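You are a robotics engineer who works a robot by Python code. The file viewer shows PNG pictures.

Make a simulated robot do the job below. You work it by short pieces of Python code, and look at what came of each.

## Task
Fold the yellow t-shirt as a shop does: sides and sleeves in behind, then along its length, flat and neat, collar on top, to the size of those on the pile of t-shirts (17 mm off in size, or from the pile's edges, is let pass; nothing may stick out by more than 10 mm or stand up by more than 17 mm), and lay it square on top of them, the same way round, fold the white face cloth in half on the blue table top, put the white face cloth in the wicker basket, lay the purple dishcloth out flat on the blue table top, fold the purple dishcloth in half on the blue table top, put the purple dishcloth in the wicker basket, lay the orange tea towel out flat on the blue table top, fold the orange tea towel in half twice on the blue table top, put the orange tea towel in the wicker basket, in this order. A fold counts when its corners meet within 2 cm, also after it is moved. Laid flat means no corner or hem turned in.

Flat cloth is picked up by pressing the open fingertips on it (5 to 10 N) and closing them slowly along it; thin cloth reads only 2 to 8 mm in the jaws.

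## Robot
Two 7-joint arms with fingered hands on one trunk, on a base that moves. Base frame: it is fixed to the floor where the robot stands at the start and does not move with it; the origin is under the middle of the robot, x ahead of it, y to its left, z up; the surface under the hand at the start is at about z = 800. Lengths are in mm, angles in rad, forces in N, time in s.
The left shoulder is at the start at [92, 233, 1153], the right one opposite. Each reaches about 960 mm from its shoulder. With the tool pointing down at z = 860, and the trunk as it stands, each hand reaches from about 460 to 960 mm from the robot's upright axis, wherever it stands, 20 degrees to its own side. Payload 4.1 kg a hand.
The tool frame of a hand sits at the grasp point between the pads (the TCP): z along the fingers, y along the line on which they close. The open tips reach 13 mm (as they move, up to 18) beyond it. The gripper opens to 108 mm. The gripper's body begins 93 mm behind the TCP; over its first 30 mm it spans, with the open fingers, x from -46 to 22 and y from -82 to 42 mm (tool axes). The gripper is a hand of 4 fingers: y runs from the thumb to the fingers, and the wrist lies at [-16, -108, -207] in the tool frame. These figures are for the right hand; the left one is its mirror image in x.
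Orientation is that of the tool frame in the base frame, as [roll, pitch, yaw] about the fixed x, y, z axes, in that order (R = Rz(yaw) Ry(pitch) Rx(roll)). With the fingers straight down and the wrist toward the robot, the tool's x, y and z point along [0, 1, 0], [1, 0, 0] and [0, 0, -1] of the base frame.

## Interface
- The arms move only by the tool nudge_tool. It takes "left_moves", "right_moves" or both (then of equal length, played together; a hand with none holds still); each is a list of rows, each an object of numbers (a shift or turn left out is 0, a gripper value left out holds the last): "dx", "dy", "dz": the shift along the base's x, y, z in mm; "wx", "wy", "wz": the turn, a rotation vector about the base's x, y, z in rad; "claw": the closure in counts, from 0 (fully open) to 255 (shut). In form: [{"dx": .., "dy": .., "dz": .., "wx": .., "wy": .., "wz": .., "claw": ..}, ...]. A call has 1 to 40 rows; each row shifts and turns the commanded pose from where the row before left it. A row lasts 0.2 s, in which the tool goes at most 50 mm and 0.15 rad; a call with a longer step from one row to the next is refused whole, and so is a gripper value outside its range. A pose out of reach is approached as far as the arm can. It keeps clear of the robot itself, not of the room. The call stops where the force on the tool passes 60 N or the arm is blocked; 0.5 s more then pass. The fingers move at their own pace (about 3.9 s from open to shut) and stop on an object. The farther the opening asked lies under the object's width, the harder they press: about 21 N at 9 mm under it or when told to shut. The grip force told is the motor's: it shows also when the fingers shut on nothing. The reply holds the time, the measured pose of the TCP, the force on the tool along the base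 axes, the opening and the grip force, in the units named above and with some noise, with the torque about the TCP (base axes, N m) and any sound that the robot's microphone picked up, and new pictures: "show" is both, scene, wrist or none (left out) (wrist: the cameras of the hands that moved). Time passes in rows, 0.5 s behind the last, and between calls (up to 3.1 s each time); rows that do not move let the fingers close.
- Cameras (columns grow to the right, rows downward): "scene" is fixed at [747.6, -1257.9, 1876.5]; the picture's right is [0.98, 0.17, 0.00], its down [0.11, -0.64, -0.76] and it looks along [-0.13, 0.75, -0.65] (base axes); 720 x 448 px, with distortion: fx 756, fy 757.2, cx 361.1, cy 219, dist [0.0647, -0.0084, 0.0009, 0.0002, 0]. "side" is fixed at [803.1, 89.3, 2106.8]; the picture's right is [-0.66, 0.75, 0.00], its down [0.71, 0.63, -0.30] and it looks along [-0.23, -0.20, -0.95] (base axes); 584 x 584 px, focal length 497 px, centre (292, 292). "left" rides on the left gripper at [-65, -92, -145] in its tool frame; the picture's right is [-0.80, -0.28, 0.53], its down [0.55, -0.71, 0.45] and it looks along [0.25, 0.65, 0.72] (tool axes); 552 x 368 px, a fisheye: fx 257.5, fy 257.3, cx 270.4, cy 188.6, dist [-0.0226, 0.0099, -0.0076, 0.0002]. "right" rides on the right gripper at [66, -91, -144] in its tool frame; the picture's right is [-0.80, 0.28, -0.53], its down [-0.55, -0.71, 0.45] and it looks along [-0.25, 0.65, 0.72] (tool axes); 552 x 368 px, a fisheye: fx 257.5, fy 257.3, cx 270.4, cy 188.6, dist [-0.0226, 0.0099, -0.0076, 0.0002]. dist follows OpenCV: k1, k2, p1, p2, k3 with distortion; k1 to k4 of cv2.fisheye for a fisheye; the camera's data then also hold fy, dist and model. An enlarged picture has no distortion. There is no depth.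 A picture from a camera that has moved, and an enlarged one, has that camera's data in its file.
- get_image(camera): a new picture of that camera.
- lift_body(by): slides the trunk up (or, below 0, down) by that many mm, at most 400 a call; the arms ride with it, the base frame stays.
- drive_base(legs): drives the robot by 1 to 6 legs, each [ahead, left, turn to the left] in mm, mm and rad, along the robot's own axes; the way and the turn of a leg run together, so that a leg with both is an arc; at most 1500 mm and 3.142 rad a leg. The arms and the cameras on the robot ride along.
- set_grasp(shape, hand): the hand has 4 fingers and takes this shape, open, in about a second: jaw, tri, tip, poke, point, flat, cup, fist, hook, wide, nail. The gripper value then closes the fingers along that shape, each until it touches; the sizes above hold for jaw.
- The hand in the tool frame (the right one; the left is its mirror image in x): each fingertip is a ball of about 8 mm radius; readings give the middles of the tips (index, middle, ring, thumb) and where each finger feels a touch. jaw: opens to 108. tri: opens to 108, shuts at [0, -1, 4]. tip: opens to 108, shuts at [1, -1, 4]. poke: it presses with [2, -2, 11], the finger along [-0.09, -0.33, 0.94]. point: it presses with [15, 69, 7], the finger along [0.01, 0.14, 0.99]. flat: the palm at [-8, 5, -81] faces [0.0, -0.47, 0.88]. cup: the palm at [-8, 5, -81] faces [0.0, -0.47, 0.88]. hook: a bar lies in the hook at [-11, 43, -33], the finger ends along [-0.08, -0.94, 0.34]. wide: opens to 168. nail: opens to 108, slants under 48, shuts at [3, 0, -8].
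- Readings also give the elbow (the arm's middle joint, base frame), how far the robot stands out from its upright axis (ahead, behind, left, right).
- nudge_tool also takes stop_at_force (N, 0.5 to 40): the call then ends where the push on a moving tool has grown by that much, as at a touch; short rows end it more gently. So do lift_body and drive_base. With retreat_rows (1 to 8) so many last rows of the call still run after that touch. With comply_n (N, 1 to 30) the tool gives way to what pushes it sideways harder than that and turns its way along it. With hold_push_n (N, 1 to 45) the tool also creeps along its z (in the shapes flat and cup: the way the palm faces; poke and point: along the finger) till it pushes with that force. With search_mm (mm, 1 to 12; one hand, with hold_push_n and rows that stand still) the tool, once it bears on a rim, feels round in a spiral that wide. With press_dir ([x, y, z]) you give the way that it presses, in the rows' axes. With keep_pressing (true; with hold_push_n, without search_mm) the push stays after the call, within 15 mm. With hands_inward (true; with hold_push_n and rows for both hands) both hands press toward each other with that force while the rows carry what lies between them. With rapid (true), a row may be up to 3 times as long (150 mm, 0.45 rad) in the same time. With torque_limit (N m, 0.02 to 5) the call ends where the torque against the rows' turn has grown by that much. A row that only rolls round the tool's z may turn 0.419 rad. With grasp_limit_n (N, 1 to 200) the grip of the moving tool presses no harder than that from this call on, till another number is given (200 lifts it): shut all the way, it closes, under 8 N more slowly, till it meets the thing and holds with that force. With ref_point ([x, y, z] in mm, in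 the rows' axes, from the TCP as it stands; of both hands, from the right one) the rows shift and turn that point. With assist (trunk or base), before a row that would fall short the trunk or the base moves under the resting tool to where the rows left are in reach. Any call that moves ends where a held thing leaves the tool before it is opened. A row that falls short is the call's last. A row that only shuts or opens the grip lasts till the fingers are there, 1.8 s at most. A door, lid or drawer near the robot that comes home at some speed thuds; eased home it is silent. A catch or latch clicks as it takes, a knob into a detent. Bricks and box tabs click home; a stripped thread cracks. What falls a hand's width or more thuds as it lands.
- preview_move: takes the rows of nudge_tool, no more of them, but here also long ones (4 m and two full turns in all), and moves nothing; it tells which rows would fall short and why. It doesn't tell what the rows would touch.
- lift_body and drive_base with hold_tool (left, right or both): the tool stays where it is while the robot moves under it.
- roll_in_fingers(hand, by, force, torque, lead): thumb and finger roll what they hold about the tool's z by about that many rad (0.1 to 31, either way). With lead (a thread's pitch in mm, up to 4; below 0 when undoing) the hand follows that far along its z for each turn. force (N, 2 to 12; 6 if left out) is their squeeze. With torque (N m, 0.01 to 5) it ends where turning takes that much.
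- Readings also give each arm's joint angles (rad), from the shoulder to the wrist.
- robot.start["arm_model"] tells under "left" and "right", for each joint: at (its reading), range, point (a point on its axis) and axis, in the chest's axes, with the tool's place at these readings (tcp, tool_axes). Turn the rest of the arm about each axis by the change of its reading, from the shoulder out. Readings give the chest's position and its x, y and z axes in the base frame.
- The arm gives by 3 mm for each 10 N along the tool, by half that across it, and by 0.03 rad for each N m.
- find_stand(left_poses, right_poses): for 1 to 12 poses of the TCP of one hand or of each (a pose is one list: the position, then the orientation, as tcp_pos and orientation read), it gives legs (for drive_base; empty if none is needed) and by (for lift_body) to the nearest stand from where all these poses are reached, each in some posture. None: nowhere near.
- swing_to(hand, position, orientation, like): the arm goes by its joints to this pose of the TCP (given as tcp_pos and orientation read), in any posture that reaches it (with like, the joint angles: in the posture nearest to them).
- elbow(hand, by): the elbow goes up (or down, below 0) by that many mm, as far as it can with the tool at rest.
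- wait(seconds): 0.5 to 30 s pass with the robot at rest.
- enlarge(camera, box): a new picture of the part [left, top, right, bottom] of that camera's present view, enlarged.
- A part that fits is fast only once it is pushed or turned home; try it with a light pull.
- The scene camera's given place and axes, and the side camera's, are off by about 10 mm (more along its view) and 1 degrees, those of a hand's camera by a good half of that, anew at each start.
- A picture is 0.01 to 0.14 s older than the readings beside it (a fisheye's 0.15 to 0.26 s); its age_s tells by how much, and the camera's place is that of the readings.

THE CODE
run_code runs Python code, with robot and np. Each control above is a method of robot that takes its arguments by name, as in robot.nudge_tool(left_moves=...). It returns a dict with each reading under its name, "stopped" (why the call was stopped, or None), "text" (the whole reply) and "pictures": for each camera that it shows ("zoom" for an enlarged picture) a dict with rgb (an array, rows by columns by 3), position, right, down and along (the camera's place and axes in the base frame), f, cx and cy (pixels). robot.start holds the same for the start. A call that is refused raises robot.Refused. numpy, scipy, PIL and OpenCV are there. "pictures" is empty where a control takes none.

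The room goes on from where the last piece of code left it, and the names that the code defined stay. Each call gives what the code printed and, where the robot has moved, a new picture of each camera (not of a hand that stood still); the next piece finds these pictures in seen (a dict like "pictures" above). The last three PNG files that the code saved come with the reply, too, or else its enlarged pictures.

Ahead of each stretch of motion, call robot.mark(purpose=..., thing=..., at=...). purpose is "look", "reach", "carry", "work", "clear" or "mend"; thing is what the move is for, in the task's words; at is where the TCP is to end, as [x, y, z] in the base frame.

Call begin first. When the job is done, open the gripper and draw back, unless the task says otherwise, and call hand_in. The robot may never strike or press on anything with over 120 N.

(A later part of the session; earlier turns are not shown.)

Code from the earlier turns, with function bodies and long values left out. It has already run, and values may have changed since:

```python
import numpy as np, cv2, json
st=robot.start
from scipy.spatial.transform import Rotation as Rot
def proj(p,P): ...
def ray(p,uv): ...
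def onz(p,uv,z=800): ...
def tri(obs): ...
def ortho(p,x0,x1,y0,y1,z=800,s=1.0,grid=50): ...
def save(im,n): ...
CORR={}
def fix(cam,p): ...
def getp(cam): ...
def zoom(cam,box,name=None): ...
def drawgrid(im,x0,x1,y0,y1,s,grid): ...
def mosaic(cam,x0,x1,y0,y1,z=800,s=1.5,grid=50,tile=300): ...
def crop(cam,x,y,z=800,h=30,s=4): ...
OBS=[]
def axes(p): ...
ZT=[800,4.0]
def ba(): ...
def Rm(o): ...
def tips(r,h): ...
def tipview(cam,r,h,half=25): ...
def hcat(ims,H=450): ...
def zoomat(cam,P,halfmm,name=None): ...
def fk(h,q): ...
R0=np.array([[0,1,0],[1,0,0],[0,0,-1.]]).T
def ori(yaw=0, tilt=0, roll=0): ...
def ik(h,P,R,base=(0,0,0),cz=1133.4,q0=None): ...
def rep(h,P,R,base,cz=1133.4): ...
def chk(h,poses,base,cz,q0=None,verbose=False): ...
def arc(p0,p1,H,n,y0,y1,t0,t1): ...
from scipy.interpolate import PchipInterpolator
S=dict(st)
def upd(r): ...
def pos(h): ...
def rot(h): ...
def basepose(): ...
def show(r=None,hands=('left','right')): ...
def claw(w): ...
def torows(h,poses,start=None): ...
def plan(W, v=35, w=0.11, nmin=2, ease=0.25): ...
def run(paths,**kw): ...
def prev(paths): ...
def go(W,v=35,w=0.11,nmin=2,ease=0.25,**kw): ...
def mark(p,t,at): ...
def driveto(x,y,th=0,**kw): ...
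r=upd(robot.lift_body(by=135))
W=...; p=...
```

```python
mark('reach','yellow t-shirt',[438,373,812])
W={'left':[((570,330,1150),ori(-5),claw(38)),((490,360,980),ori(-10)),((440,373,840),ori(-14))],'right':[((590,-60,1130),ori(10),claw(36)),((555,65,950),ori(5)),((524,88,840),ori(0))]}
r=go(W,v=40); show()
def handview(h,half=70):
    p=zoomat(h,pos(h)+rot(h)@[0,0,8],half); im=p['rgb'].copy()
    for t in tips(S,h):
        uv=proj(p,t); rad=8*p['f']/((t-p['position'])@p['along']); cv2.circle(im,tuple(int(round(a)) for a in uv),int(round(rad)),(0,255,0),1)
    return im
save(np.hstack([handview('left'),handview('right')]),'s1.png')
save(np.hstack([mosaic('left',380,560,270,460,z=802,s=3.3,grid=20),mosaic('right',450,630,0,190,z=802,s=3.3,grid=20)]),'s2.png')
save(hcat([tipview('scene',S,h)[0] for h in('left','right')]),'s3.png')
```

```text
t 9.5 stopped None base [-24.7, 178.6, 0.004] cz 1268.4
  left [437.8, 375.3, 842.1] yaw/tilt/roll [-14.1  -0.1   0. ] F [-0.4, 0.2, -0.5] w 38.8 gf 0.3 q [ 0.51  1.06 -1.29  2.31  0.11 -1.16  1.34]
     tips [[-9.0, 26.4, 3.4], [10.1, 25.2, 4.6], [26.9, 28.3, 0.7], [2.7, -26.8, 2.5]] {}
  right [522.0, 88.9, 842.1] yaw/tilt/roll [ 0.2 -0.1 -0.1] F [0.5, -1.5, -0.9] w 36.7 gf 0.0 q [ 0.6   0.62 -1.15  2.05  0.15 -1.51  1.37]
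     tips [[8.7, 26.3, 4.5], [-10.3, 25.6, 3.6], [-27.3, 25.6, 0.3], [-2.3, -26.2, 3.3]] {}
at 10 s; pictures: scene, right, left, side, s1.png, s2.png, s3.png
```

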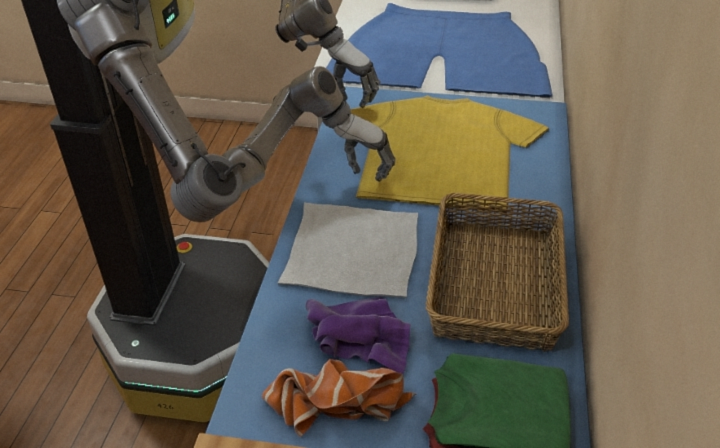

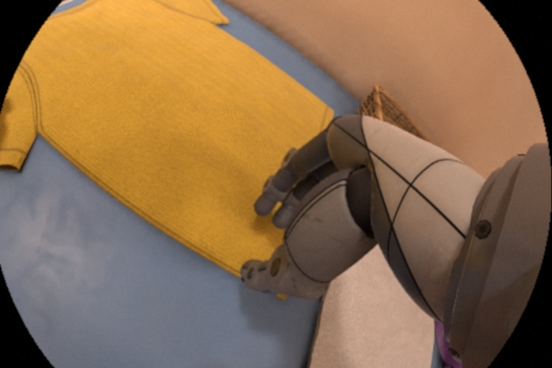

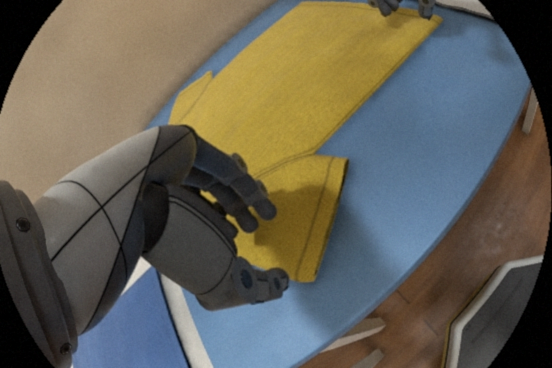

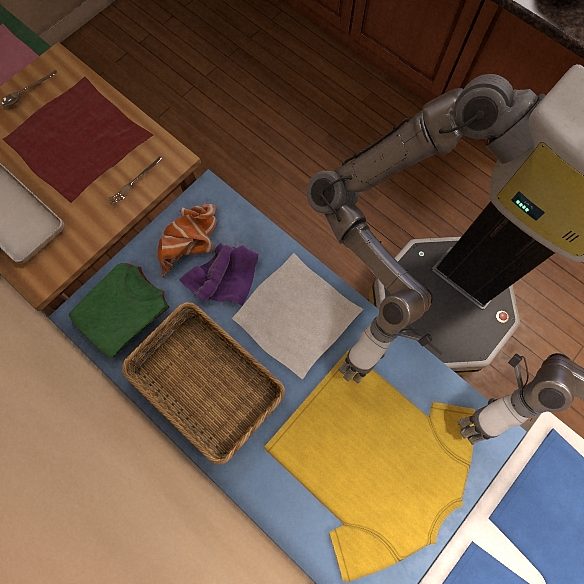

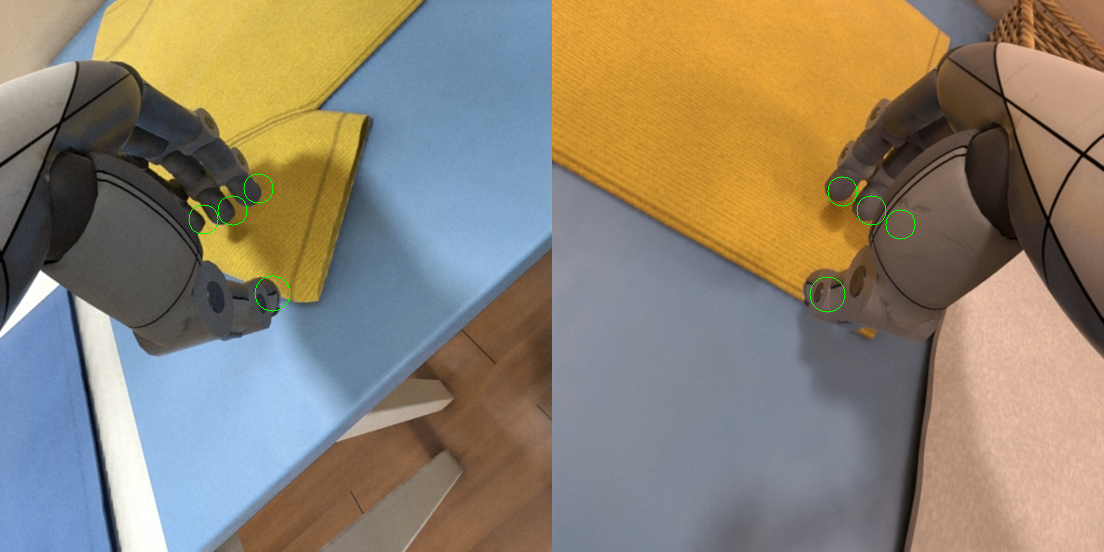

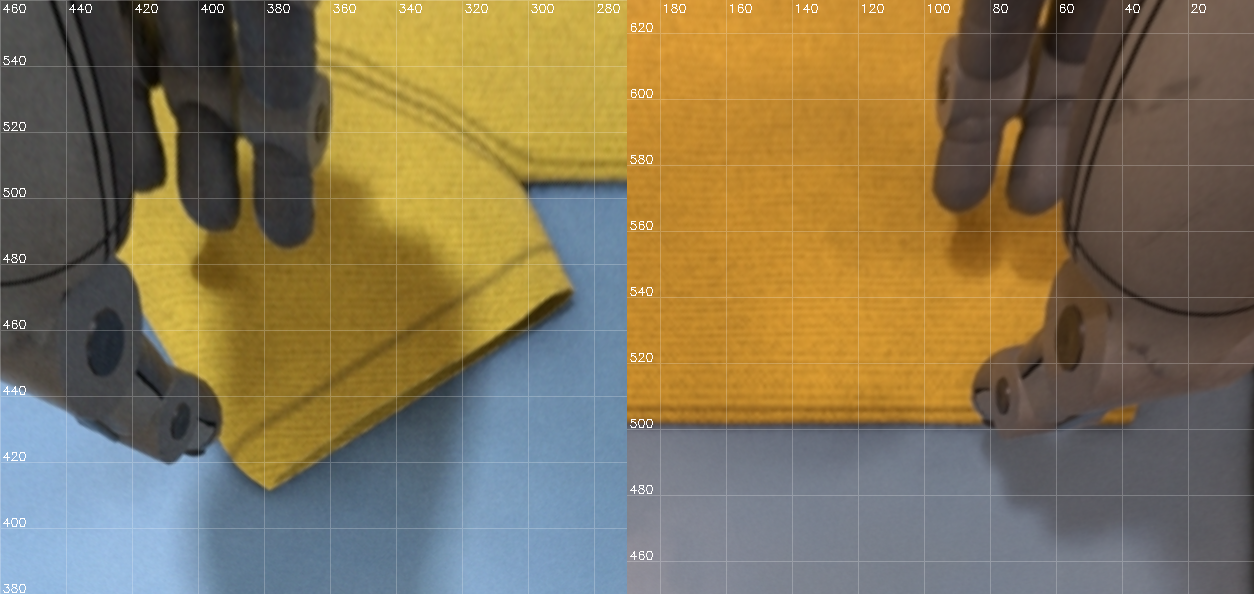

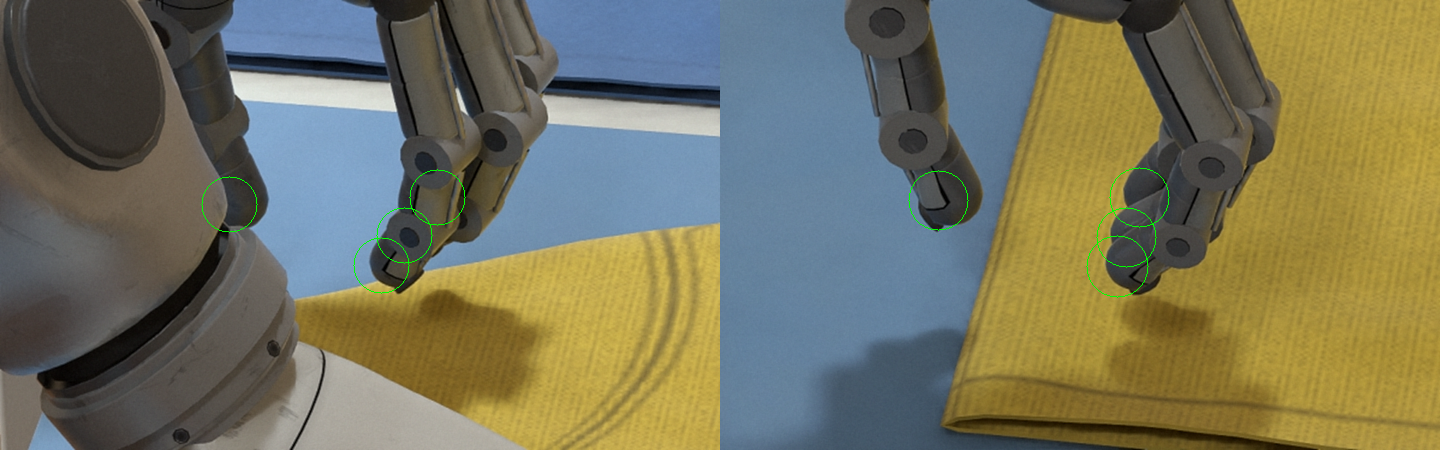

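```python
_fix=fix
def fix(cam,p):
    q=_fix(cam,p); q['raw']={k:v for k,v in p.items() if k!='rgb'}; return q
def addobs(cam,p,uv,k,sg=0.8):
    r=np.linalg.solve(axes(p),ray(p,uv)); OBS.append((cam,p['raw'],r/np.linalg.norm(r),k,sg))
def addW(cam,W,k,sg=0.8):
    p=getp(cam); r=np.linalg.solve(axes(p),np.array(W,float)-p['position']); OBS.append((cam,p['raw'],r/np.linalg.norm(r),k,sg))
pl=zoomat('left',pos('left')+rot('left')@[0,0,8],70); pr=zoomat('right',pos('right')+rot('right')@[0,0,8],70)
TL=tips(S,'left');TR=tips(S,'right')
for uv,X in[((252,190),TL[0]),((223,210),TL[1]),((266,294),TL[3])]: addobs('left',pl,uv,X,1.0)
for uv,X in[((287,190),TR[0]),((318,209),TR[1]),((271,288),TR[3])]: addobs('right',pr,uv,X,1.0)
a=tipview('scene',S,'left')[1]; b=tipview('scene',S,'right')[1]
addobs('scene',a,(393,264),TL[0],1);addobs('scene',a,(245,203),TL[3],1);addobs('scene',b,(231,199),TR[3],1);addobs('scene',b,(409,266),TR[2],1)
addW('left',(560-490/3.3,460-270/3.3,802),'s1');addW('left',(560-292/3.3,460-574/3.3,802),'s2');addW('right',(630-422/3.3,190-(1135-627)/3.3,802),'h1',1.2)
C,zt,F=ba(); CORR.update(C)
for n in F: print(n,np.round(F[n],1))
save(np.hstack([tipview('side',S,h)[0] for h in('left','right')]),'s1.png')
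```

```text
cost 22.19255651983859 zt 801.958568181686
side [0.0073 0.005  0.005 ] [-4.  -4.3 -6.7]
scene [-0.002   0.0116 -0.0072] [ -1.7   3.2 -13.9]
left [-0.0036 -0.0006  0.0058] [ 0.4 -1.2 -1.3]
right [ 0.0066 -0.0081  0.001 ] [ 5.8  1.1 -3.4]
c1 [615.4 487.8 804.2]
c2 [720.6 488.1 804.4]
h1 [501.5  36.8 803.8]
h2 [836.1  37.5 804.5]
s1 [407.5 373.7 804.2]
s2 [465.  283.2 805.1]
s3 [872.3 283.7 805. ]
s4 [929.3 374.1 805. ]
t1 [ 975.9 -620.2  801.8]
w1 [ 6.455e+02 -8.000e-01  8.070e+02]
w2 [ 650.3 -250.5  806.2]
w3 [392.   -3.6 804.9]
w4 [ 397.  -252.8  805.6]
at 10 s; pictures: s1.png
```

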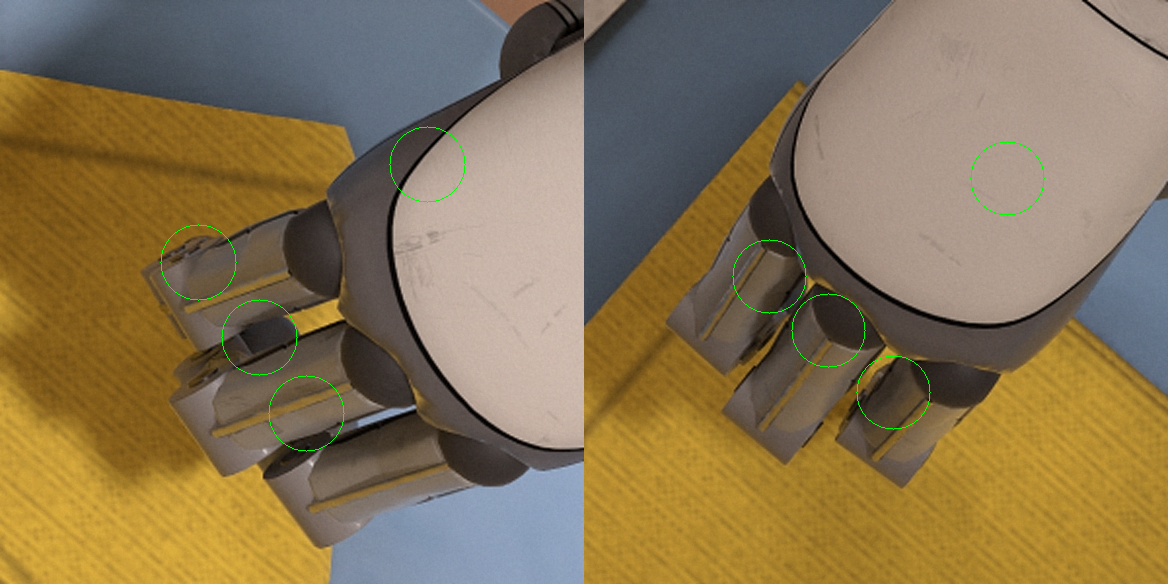

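```python
mark('reach','yellow t-shirt',[436,367,813])
r=go({'left':[((436,367,820),ori(-14))],'right':[((523,84,820),ori(0))]},v=12)
show()
Z=[{}]
r=upd(robot.nudge_tool(left_moves=[{'dz':0}]*5,right_moves=[{'dz':0}]*5,hold_push_n=7)); print(r['text'])
save(np.hstack([handview('left',55),handview('right',55)]),'s1.png')
save(hcat([zoomat('scene',pos(h),50)['rgb'] for h in('left','right')]),'s2.png')
```

```text
t 10.4 stopped None base [-24.7, 178.6, 0.004] cz 1268.4
  left [435.8, 367.0, 819.7] yaw/tilt/roll [-14.1  -0.1   0. ] F [-1.6, 0.3, 0.0] w 38.8 gf 0.1 q [ 0.48  1.02 -1.3   2.26  0.06 -1.15  1.34]
     tips [[-9.0, 26.4, 3.4], [10.1, 25.2, 4.6], [26.9, 28.3, 0.7], [2.7, -26.8, 2.5]] {}
  right [523.4, 84.0, 820.2] yaw/tilt/roll [ 0.2 -0.1 -0.2] F [1.0, 0.7, 1.5] w 36.7 gf 0.1 q [ 0.57  0.62 -1.16  2.    0.12 -1.45  1.37]
     tips [[8.7, 26.3, 4.5], [-10.3, 25.6, 3.6], [-27.3, 25.6, 0.3], [-2.3, -26.2, 3.3]] {}
clock: 12.1
left_tcp_pos: [436.6, 366.5, 813.8]
left_orientation: [3.133, 0.0, 1.325]
left_contact_force: [-2.5, 0.1, 9.0]
left_mean force: [-1.68, -0.18, 4.92]
left_wrist_torque: [-0.24, -0.4, 0.06]
left_grip_width: 38.1
left_gripper_force: 0.0
left_shape: jaw
left_fingertips: [[-9.0, 26.4, 3.4], [10.1, 25.2, 4.6], [26.9, 28.3, 0.7], [2.7, -26.8, 2.5]]
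left_joint angles: [0.469, 1.005, -1.3, 2.241, 0.04, -1.129, 1.339]
left_elbow: [195.0, 713.0, 1076.0]
right_tcp_pos: [522.7, 84.1, 814.6]
right_orientation: [3.138, 0.002, 1.567]
right_contact_force: [1.3, 0.6, 2.9]
right_mean force: [0.89, 0.73, 1.98]
right_wrist_torque: [-0.21, 0.02, -0.03]
right_grip_width: 36.7
right_gripper_force: 0.0
right_shape: jaw
right_fingertips: [[8.7, 26.3, 4.5], [-10.3, 25.6, 3.6], [-27.3, 25.6, 0.3], [-2.3, -26.2, 3.3]]
right_joint angles: [0.565, 0.609, -1.168, 1.983, 0.106, -1.442, 1.377]
right_elbow: [263.0, -235.0, 1003.0]
left joints allow a turn about the tool's z of: [1.396, -1.047]
right joints allow a turn about the tool's z of: [0.873, -1.396]
trunk travel left (down, up): [-775.0, 165.0]
robot x, y, heading: [-24.7, 178.6, 0.004]
stands out: [620.0, 290.0, 600.0, 480.0]
chest position: [-27.9, 178.2, 1268.5]
chest axes: [[1.0, 0.004, -0.0022], [-0.004, 1.0, -0.0003], [0.0022, 0.0003, 1.0]]
at 12 s; pictures: scene, right, left, side, s1.png, s2.png
```

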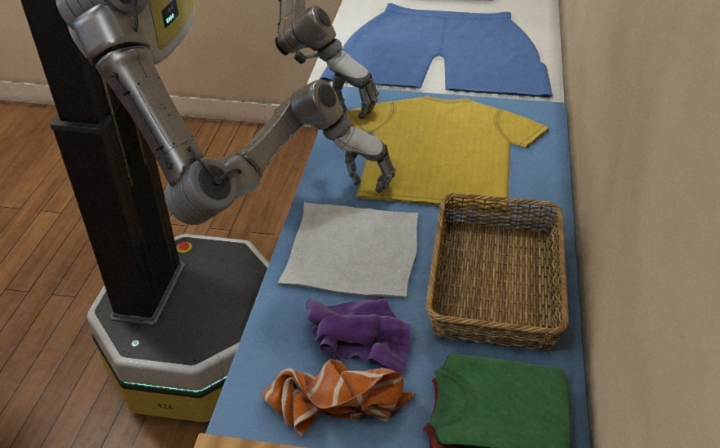

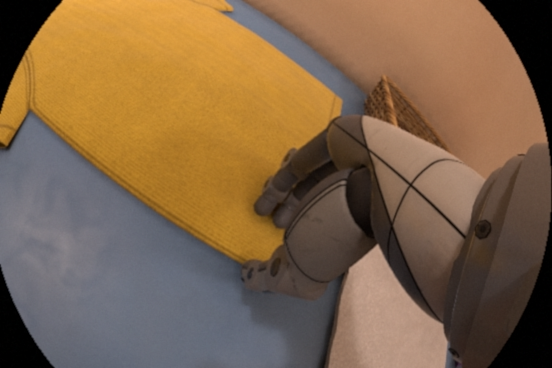

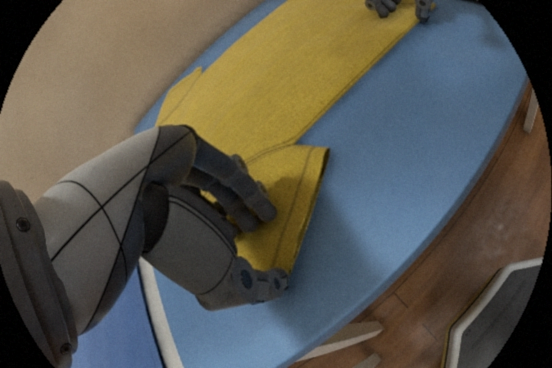

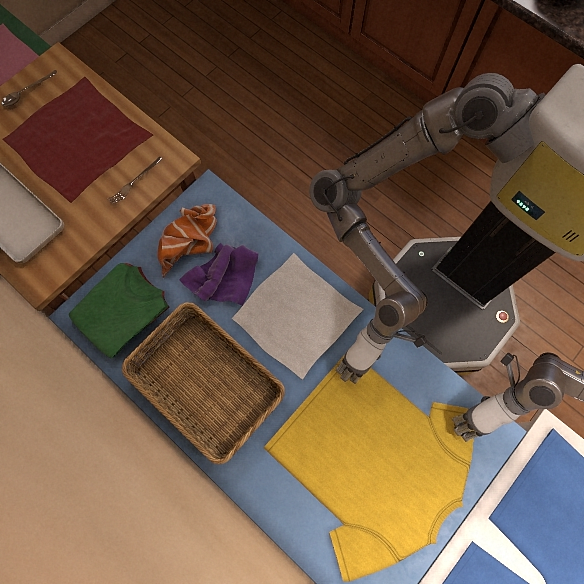

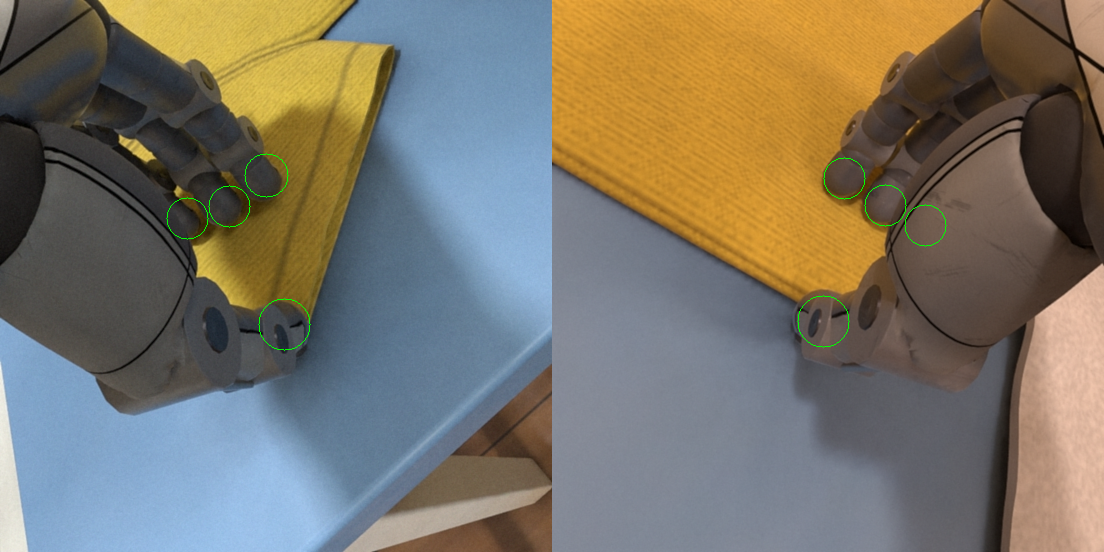

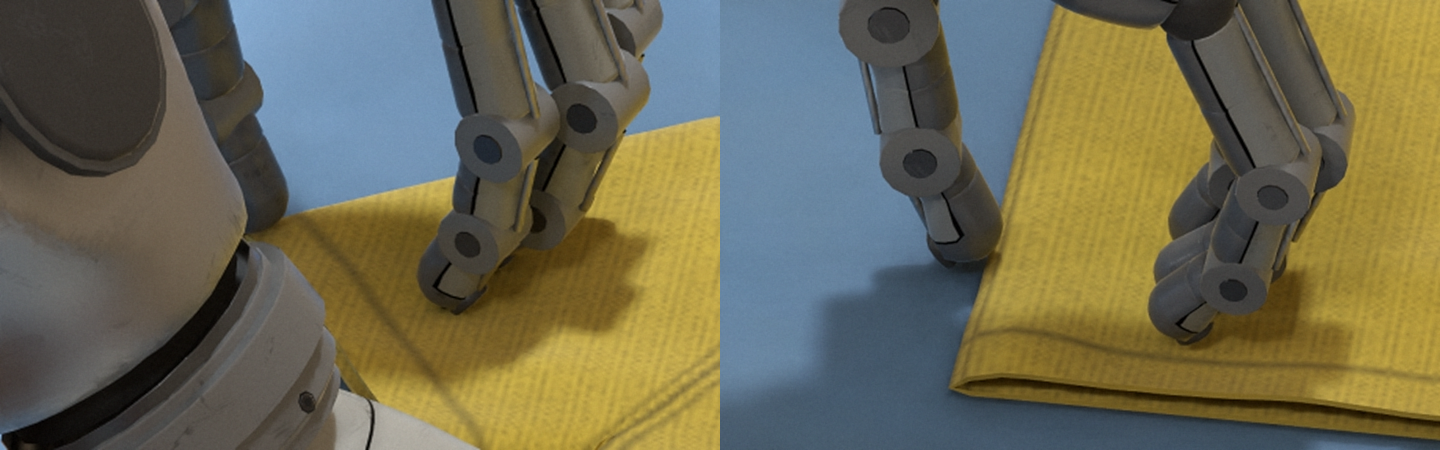

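```python
def pinchrows(h,w0,keep='fingers',pre=3,tilt=0,step=4.6,wend=6,post=3):
    y=rot(h)[:,1].copy(); y[2]=0; y/=np.linalg.norm(y); sg={'fingers':1,'thumb':-1,'mid':0}[keep]
    ax=np.cross(y,[0,0,1.])  # turning about it lifts the finger side
    rows=[]
    for i in range(pre):
        w=ax*np.radians(tilt)/pre; rows.append(dict(wx=w[0],wy=w[1],wz=w[2],dz=-abs(np.radians(tilt))*(w0/2+8)/pre))
    w=w0
    while w>0:
        wn=w-step
        if wn<4: wn=0
        d=y*sg*(max(w,wend)-max(wn,wend))/2
        rows.append(dict(dx=d[0],dy=d[1],claw=claw(wn))); w=wn
    rows+=[dict(claw=255) for _ in range(post)]
    return [{k:float(v) for k,v in r.items()} for r in rows]
def pad(a,b):
    n=max(len(a),len(b)); return a+[dict(claw=255)]*(n-len(a)),b+[dict(claw=255)]*(n-len(b))
mark('reach','yellow t-shirt',[451,363,813])
L,R_=pad(pinchrows('left',38,tilt=2),pinchrows('right',36.5,tilt=4))
r=upd(robot.nudge_tool(left_moves=L,right_moves=R_,hold_push_n=7)); show(); print([l for l in r['text'].split('\n') if 'touch' in l or 'feel' in l])
save(np.hstack([handview('left',55),handview('right',55)]),'s1.png')
save(hcat([zoomat('scene',pos(h),50)['rgb'] for h in('left','right')]),'s2.png')
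```

```text
t 15.4 stopped None base [-24.6, 178.5, 0.004] cz 1268.4
  left [450.9, 362.7, 813.3] yaw/tilt/roll [-14.1   2.2  -0.3] F [-1.9, 1.9, 6.1] w 7.1 gf 21.0 q [ 0.47  0.99 -1.28  2.21  0.02 -1.1   1.34]
     tips [[-7.3, 11.2, 4.1], [8.4, 9.3, 3.2], [27.2, 6.8, -0.4], [-1.4, -2.6, 0.3]] {}
  right [538.9, 83.5, 813.2] yaw/tilt/roll [-0.2  4.4  0. ] F [-1.2, -3.2, 8.7] w 1.7 gf 21.3 q [ 0.56  0.6  -1.17  1.94  0.02 -1.39  1.39]
     tips [[9.7, 7.6, 4.2], [-11.0, 4.4, 2.5], [-26.8, 4.0, -0.2], [2.9, 2.1, -1.2]] {}
[]
at 16 s; pictures: scene, right, left, side, s1.png, s2.png
```

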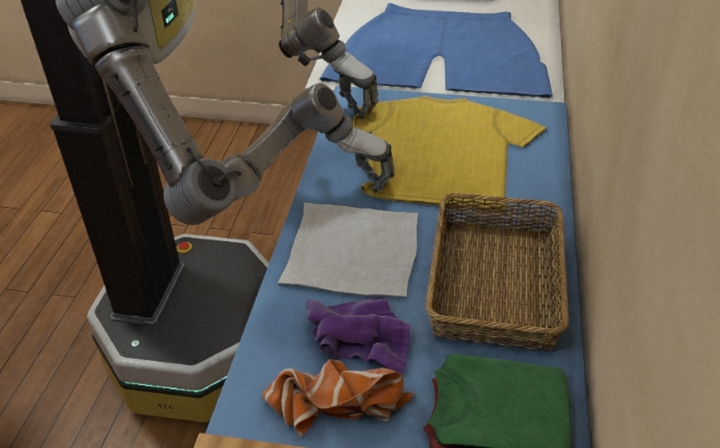

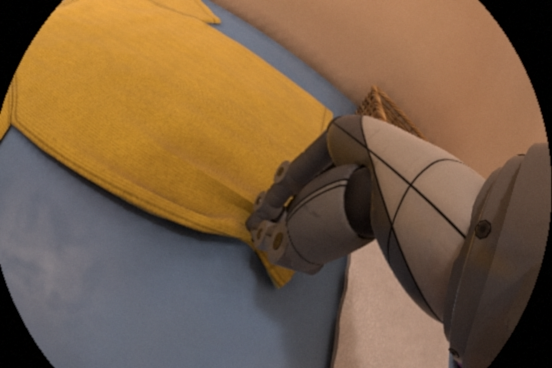

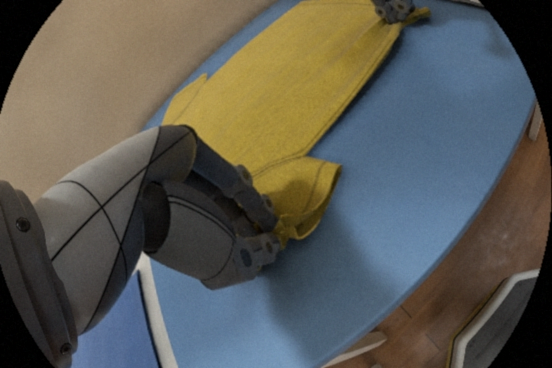

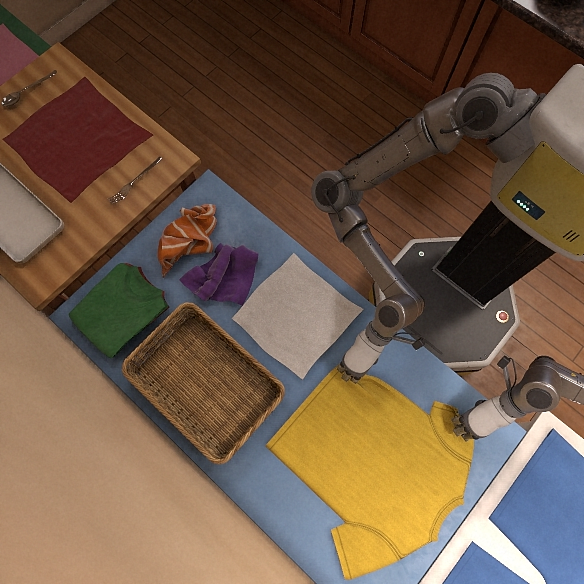

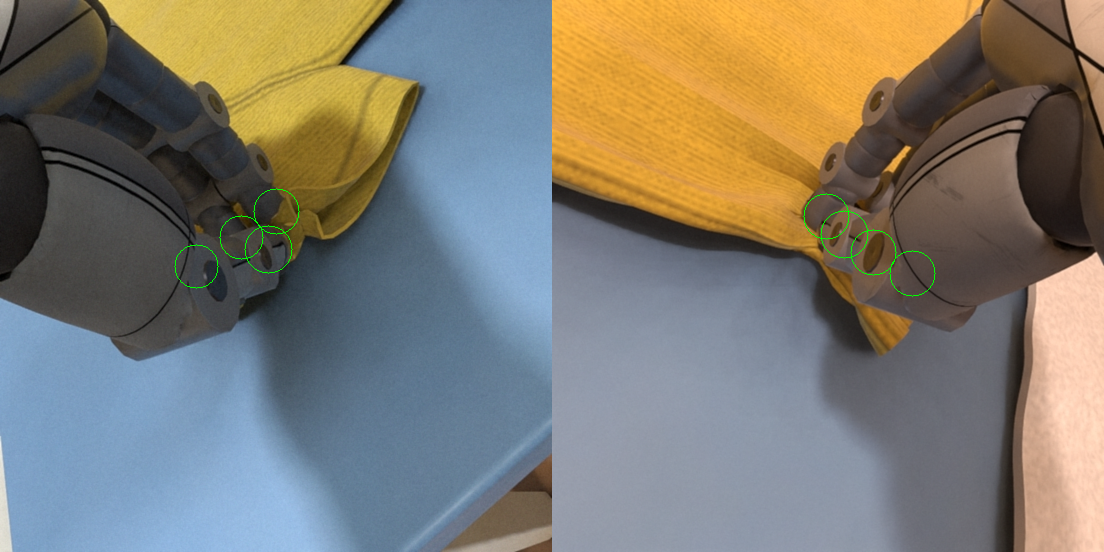

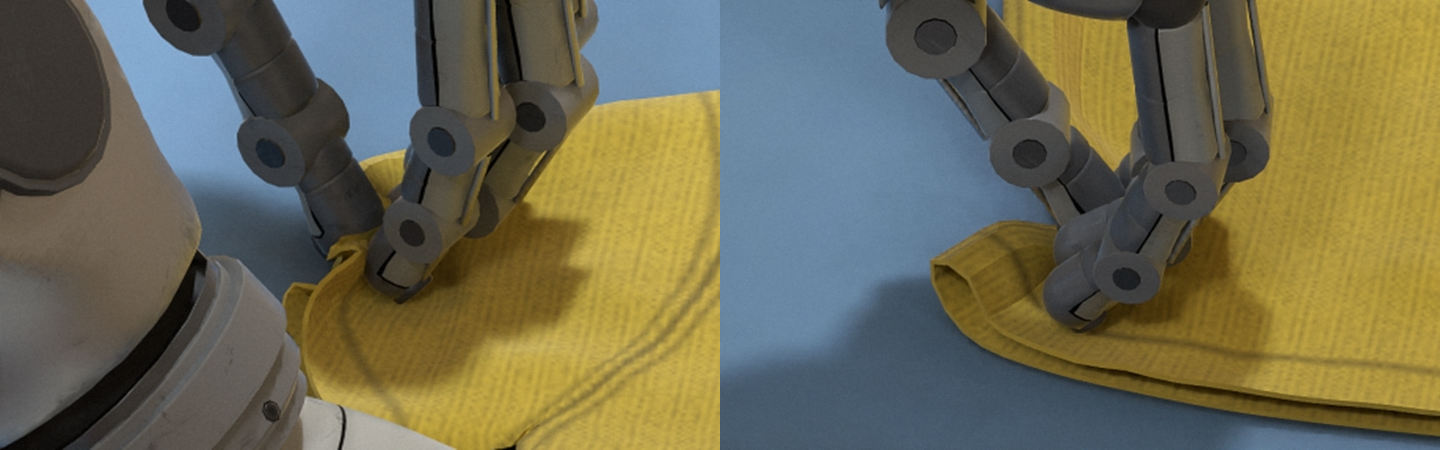

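```python
ZT[:]=[799.5,0.8]; C,zt,F=ba(); CORR.update(C)
save(mosaic('side',380,970,0,520,z=803,s=1.7),'s1.png')
save(np.hstack([zoomat('left',pos('right'),70)['rgb'],zoomat('right',pos('left'),70)['rgb']]),'s2.png')
```

```text
cost 24.283341269116463 zt 800.6078545516616
side [0.0074 0.0047 0.0049] [-4.1 -4.2 -6.5]
scene [-0.0022  0.0127 -0.0073] [ -0.4   2.3 -13.7]
left [-0.0039 -0.0004  0.006 ] [ 0.4 -0.9 -0.6]
right [ 0.0056 -0.0087  0.0008] [ 5.8  1.  -3. ]
at 16 s; pictures: s1.png, s2.png
```

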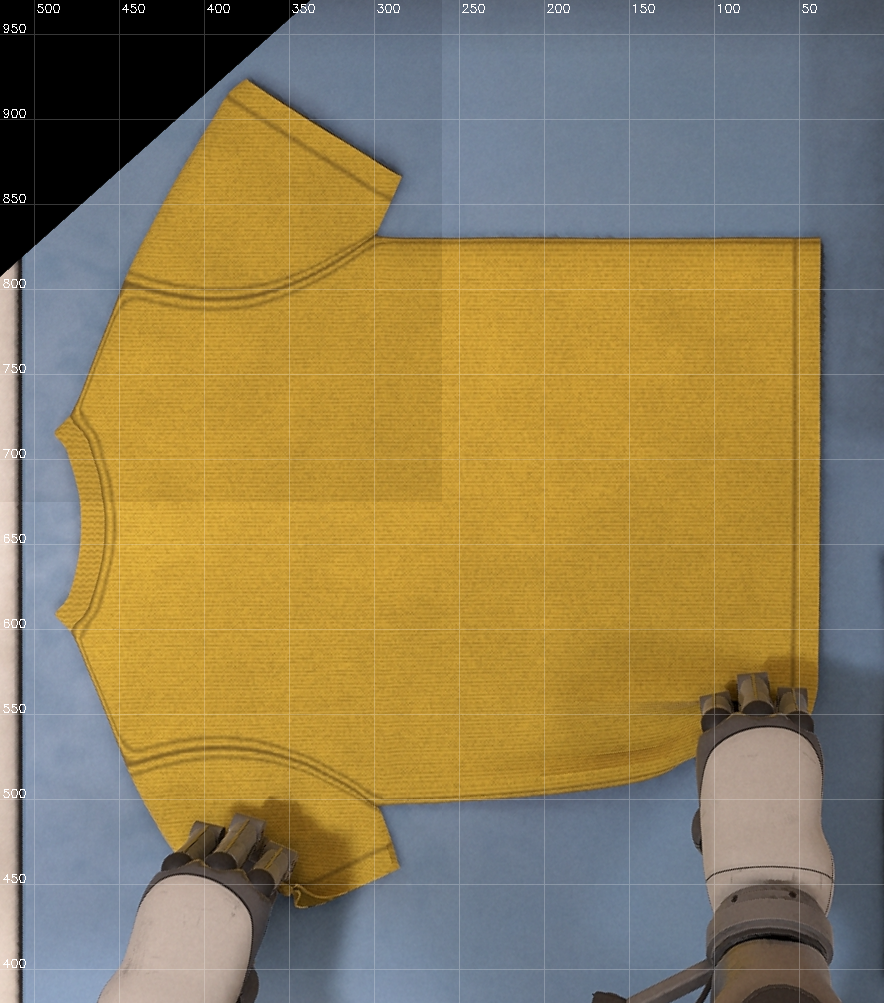

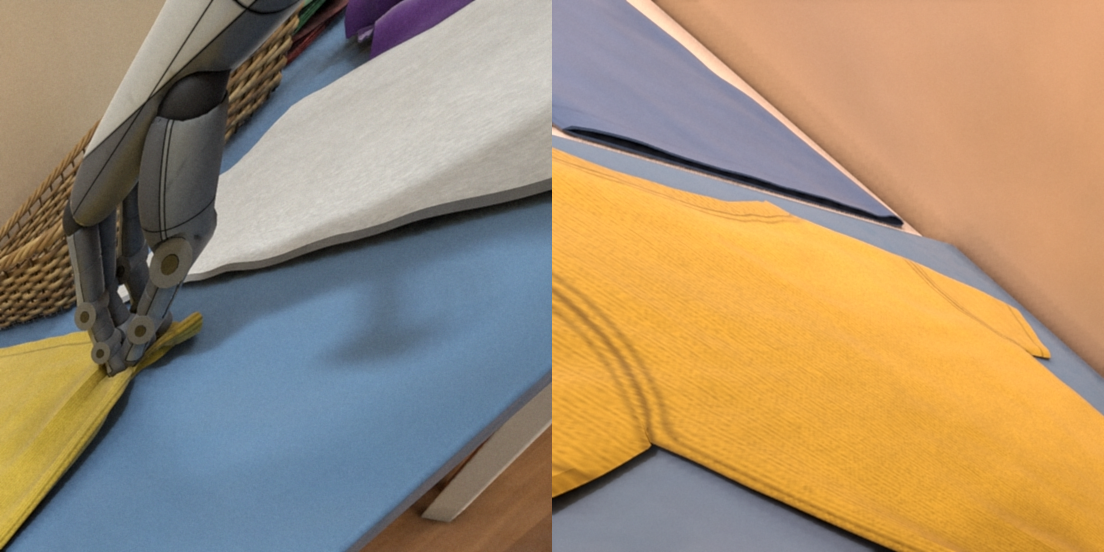

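```python
mark('work','yellow t-shirt',[690,365,825])
r=go({'left':[((462,363,850),ori(-13,0)),((500,364,895),ori(-10,-8))],'right':[((543,84,826),ori(0,1)),((552,84,838),ori(0,-8))]},v=16); show()
def views(n1='s1.png',n2='s2.png',half=70):
    save(np.hstack([zoomat('left',pos('left'),half)['rgb'],zoomat('right',pos('right'),half)['rgb']]),n1)
    save(hcat([zoomat('scene',pos(h)-[0,0,15],half)['rgb'] for h in('left','right')]),n2)
views(); save(zoomat('left',pos('right'),90)['rgb'],'s3.png')
```

```text
STOP stopped in row 7 (right hand): the held thing left the tool; the commanded pose is now the measured one
t 17.7 stopped stopped in row 7 (right hand): the held thing left the tool; the commanded pose is now the measured one base [-24.7, 178.6, 0.004] cz 1268.6
  left [479.0, 363.4, 873.2] yaw/tilt/roll [-11.5  -3.6   0.3] F [-0.8, 0.2, -0.4] w 5.1 gf 20.8 q [ 0.65  1.02 -1.24  2.29  0.34 -1.26  1.31]
     tips [[-10.6, 10.2, 3.8], [10.5, 8.4, 2.9], [26.8, 5.5, -0.5], [-2.5, -1.8, 0.3]] {}
  right [547.0, 84.3, 829.0] yaw/tilt/roll [ 0.2 -3.4  0. ] F [-1.4, -0.9, -0.2] w 0.0 gf 21.1 q [ 0.62  0.6  -1.11  1.95  0.25 -1.46  1.32]
     tips [[10.7, 8.7, 4.7], [-11.5, -0.1, 1.2], [-26.6, 1.1, 0.3], [2.9, 2.9, 0.0]] {}
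at 18 s; pictures: scene, right, left, side, s1.png, s2.png, s3.png
```

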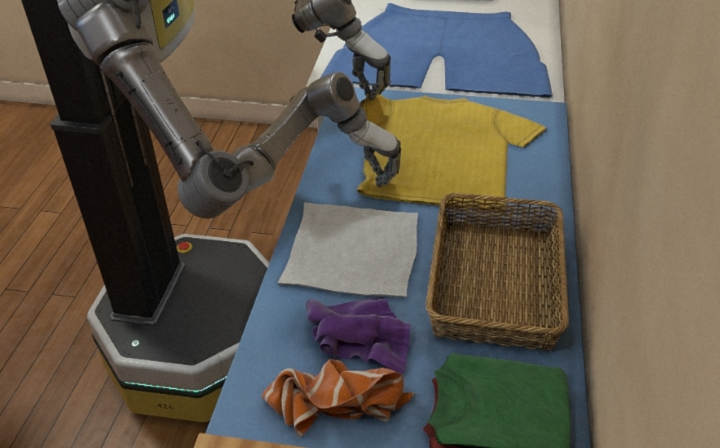

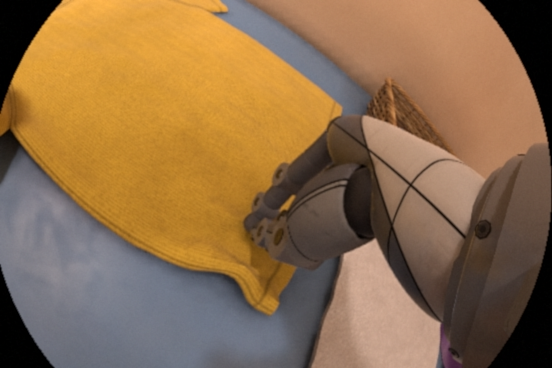

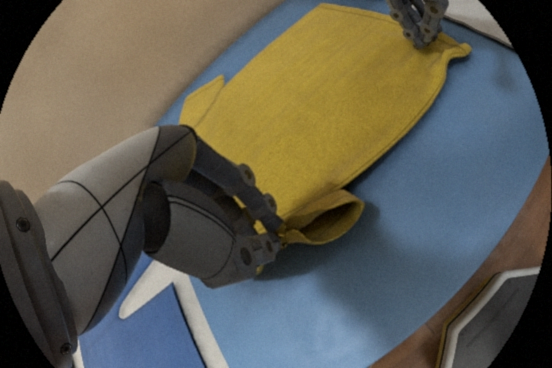

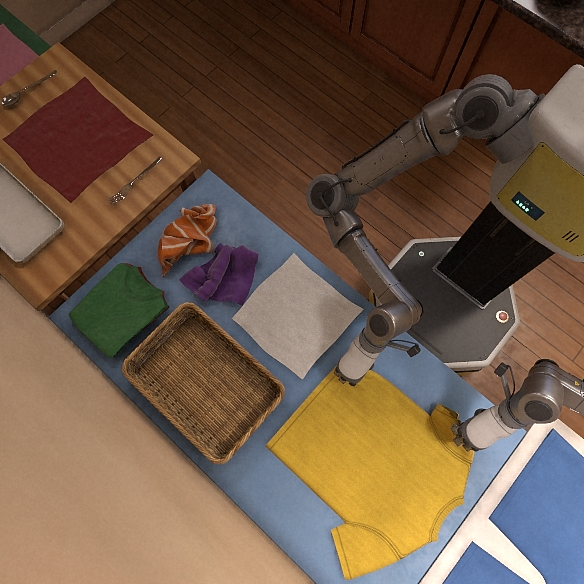

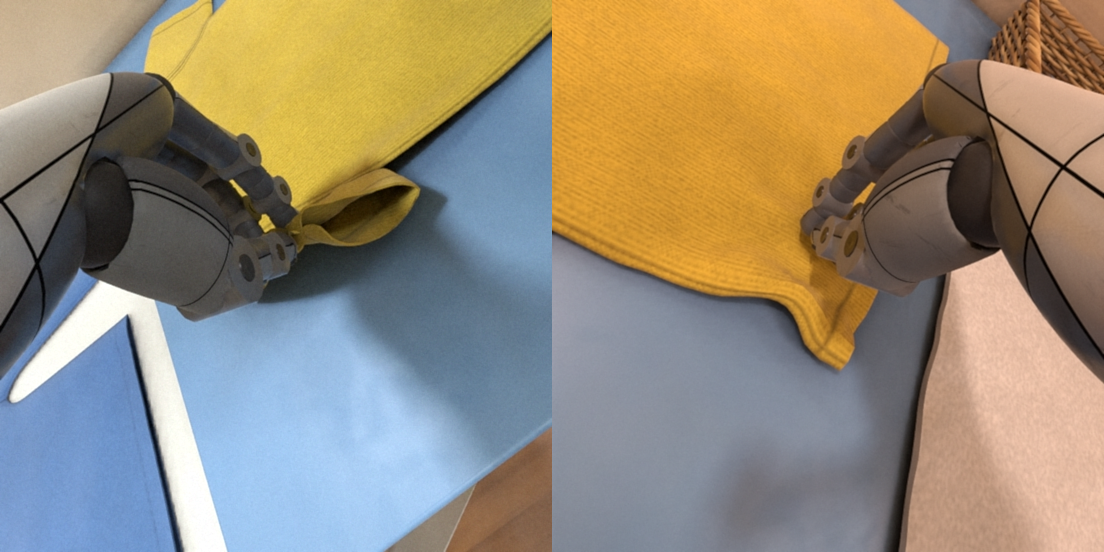

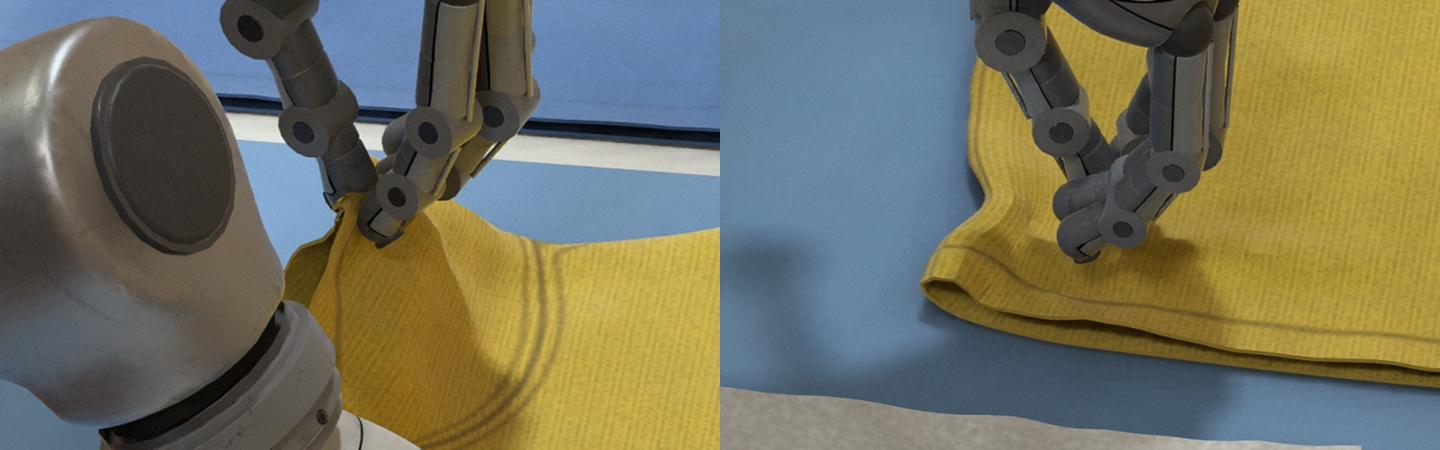

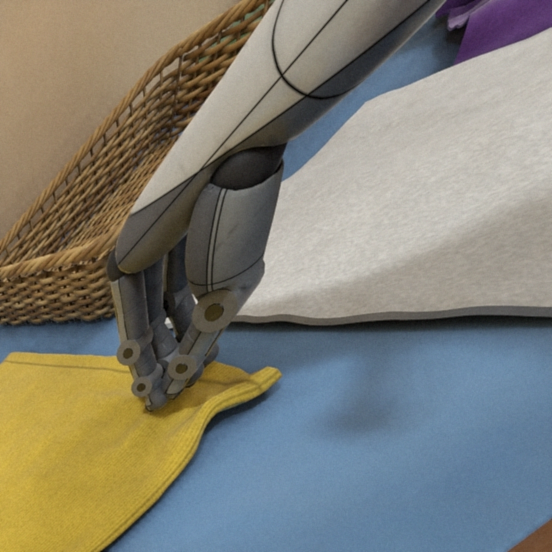

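```python
save(np.hstack([mosaic('right',460,600,10,170,z=806,s=4,grid=20),mosaic('left',460,600,10,170,z=806,s=4,grid=20)]),'s1.png')
save(mosaic('scene',460,600,10,170,z=806,s=4,grid=20),'s2.png')
```

```text
at 18 s; pictures: s1.png, s2.png
```

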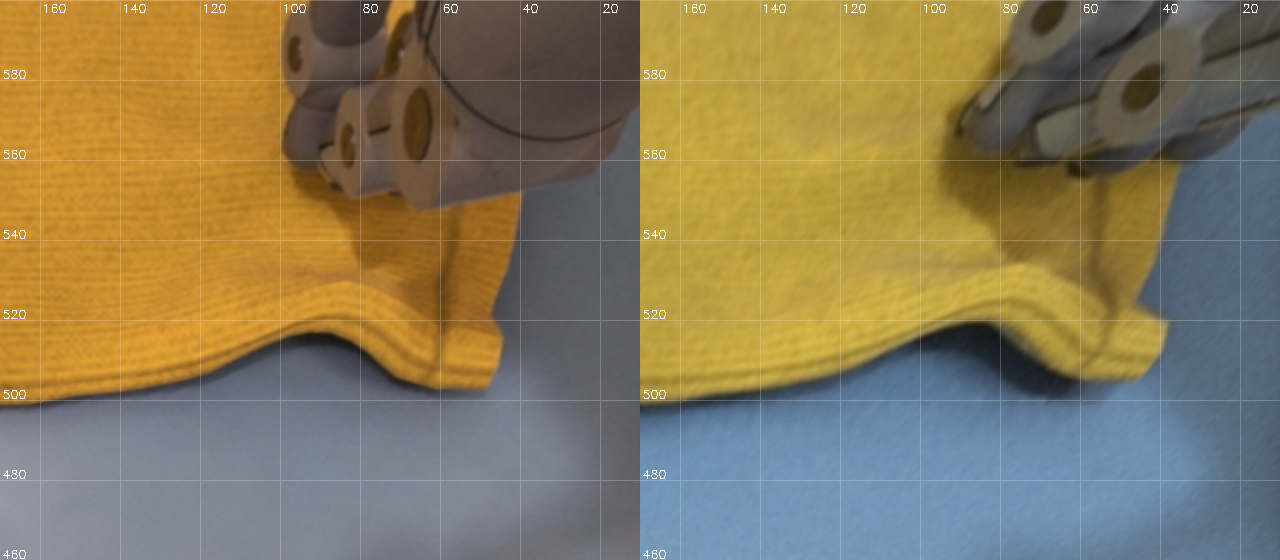

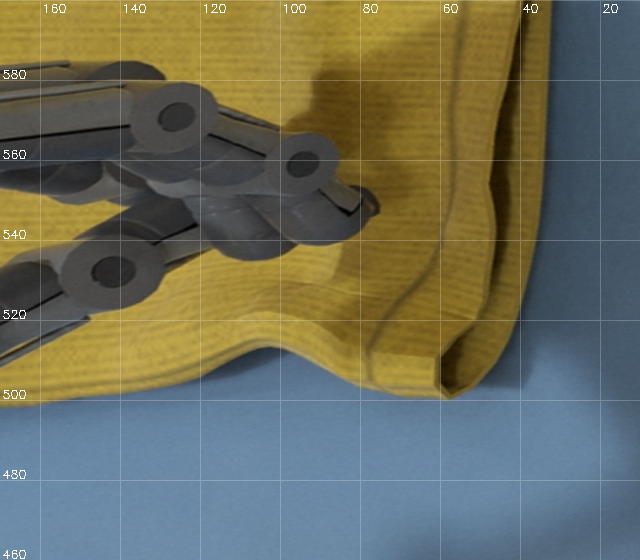

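```python
mark('mend','yellow t-shirt',[528,73,813])
r=go({'right':[((535,78,842),ori(8,0),claw(37)),((515,68,838),ori(18,3)),((512,67,818),ori(20,3))]},v=9,w=0.08); show(hands=['right'])
a=zoomat('right',pos('right'),55)['rgb']
R_=pinchrows('right',36.5,pre=4,tilt=0,wend=0)
r=upd(robot.nudge_tool(right_moves=R_,hold_push_n=7)); show(hands=['right'])
save(np.hstack([a,zoomat('right',pos('right'),55)['rgb']]),'s1.png')
save(hcat([zoomat('scene',pos('right'),50)['rgb'],zoomat('left',pos('right'),60)['rgb']]),'s2.png')
```

```text
t 20.4 stopped None base [-24.7, 178.6, 0.004] cz 1269.0
  right [512.1, 67.1, 817.8] yaw/tilt/roll [19.9  3.2  0.1] F [0.5, -1.9, -0.6] w 37.4 gf 0.0 q [ 0.54  0.77 -1.18  2.06  0.14 -1.13  1.13]
     tips [[8.8, 26.0, 4.7], [-10.4, 25.6, 4.1], [-27.0, 25.5, -0.5], [-2.5, -26.8, 2.3]] {}
t 23.9 stopped None base [-24.6, 178.6, 0.004] cz 1268.9
  right [529.8, 73.9, 813.1] yaw/tilt/roll [19.9  3.4  0.1] F [-0.5, -1.4, 6.8] w 8.5 gf 21.6 q [ 0.56  0.74 -1.18  2.    0.16 -1.1   1.11]
     tips [[9.0, 11.5, 4.5], [-9.9, 10.6, 4.1], [-26.6, 6.1, 0.4], [1.7, -3.2, -0.5]] {}
at 24 s; pictures: scene, right, left, side, s1.png, s2.png
```

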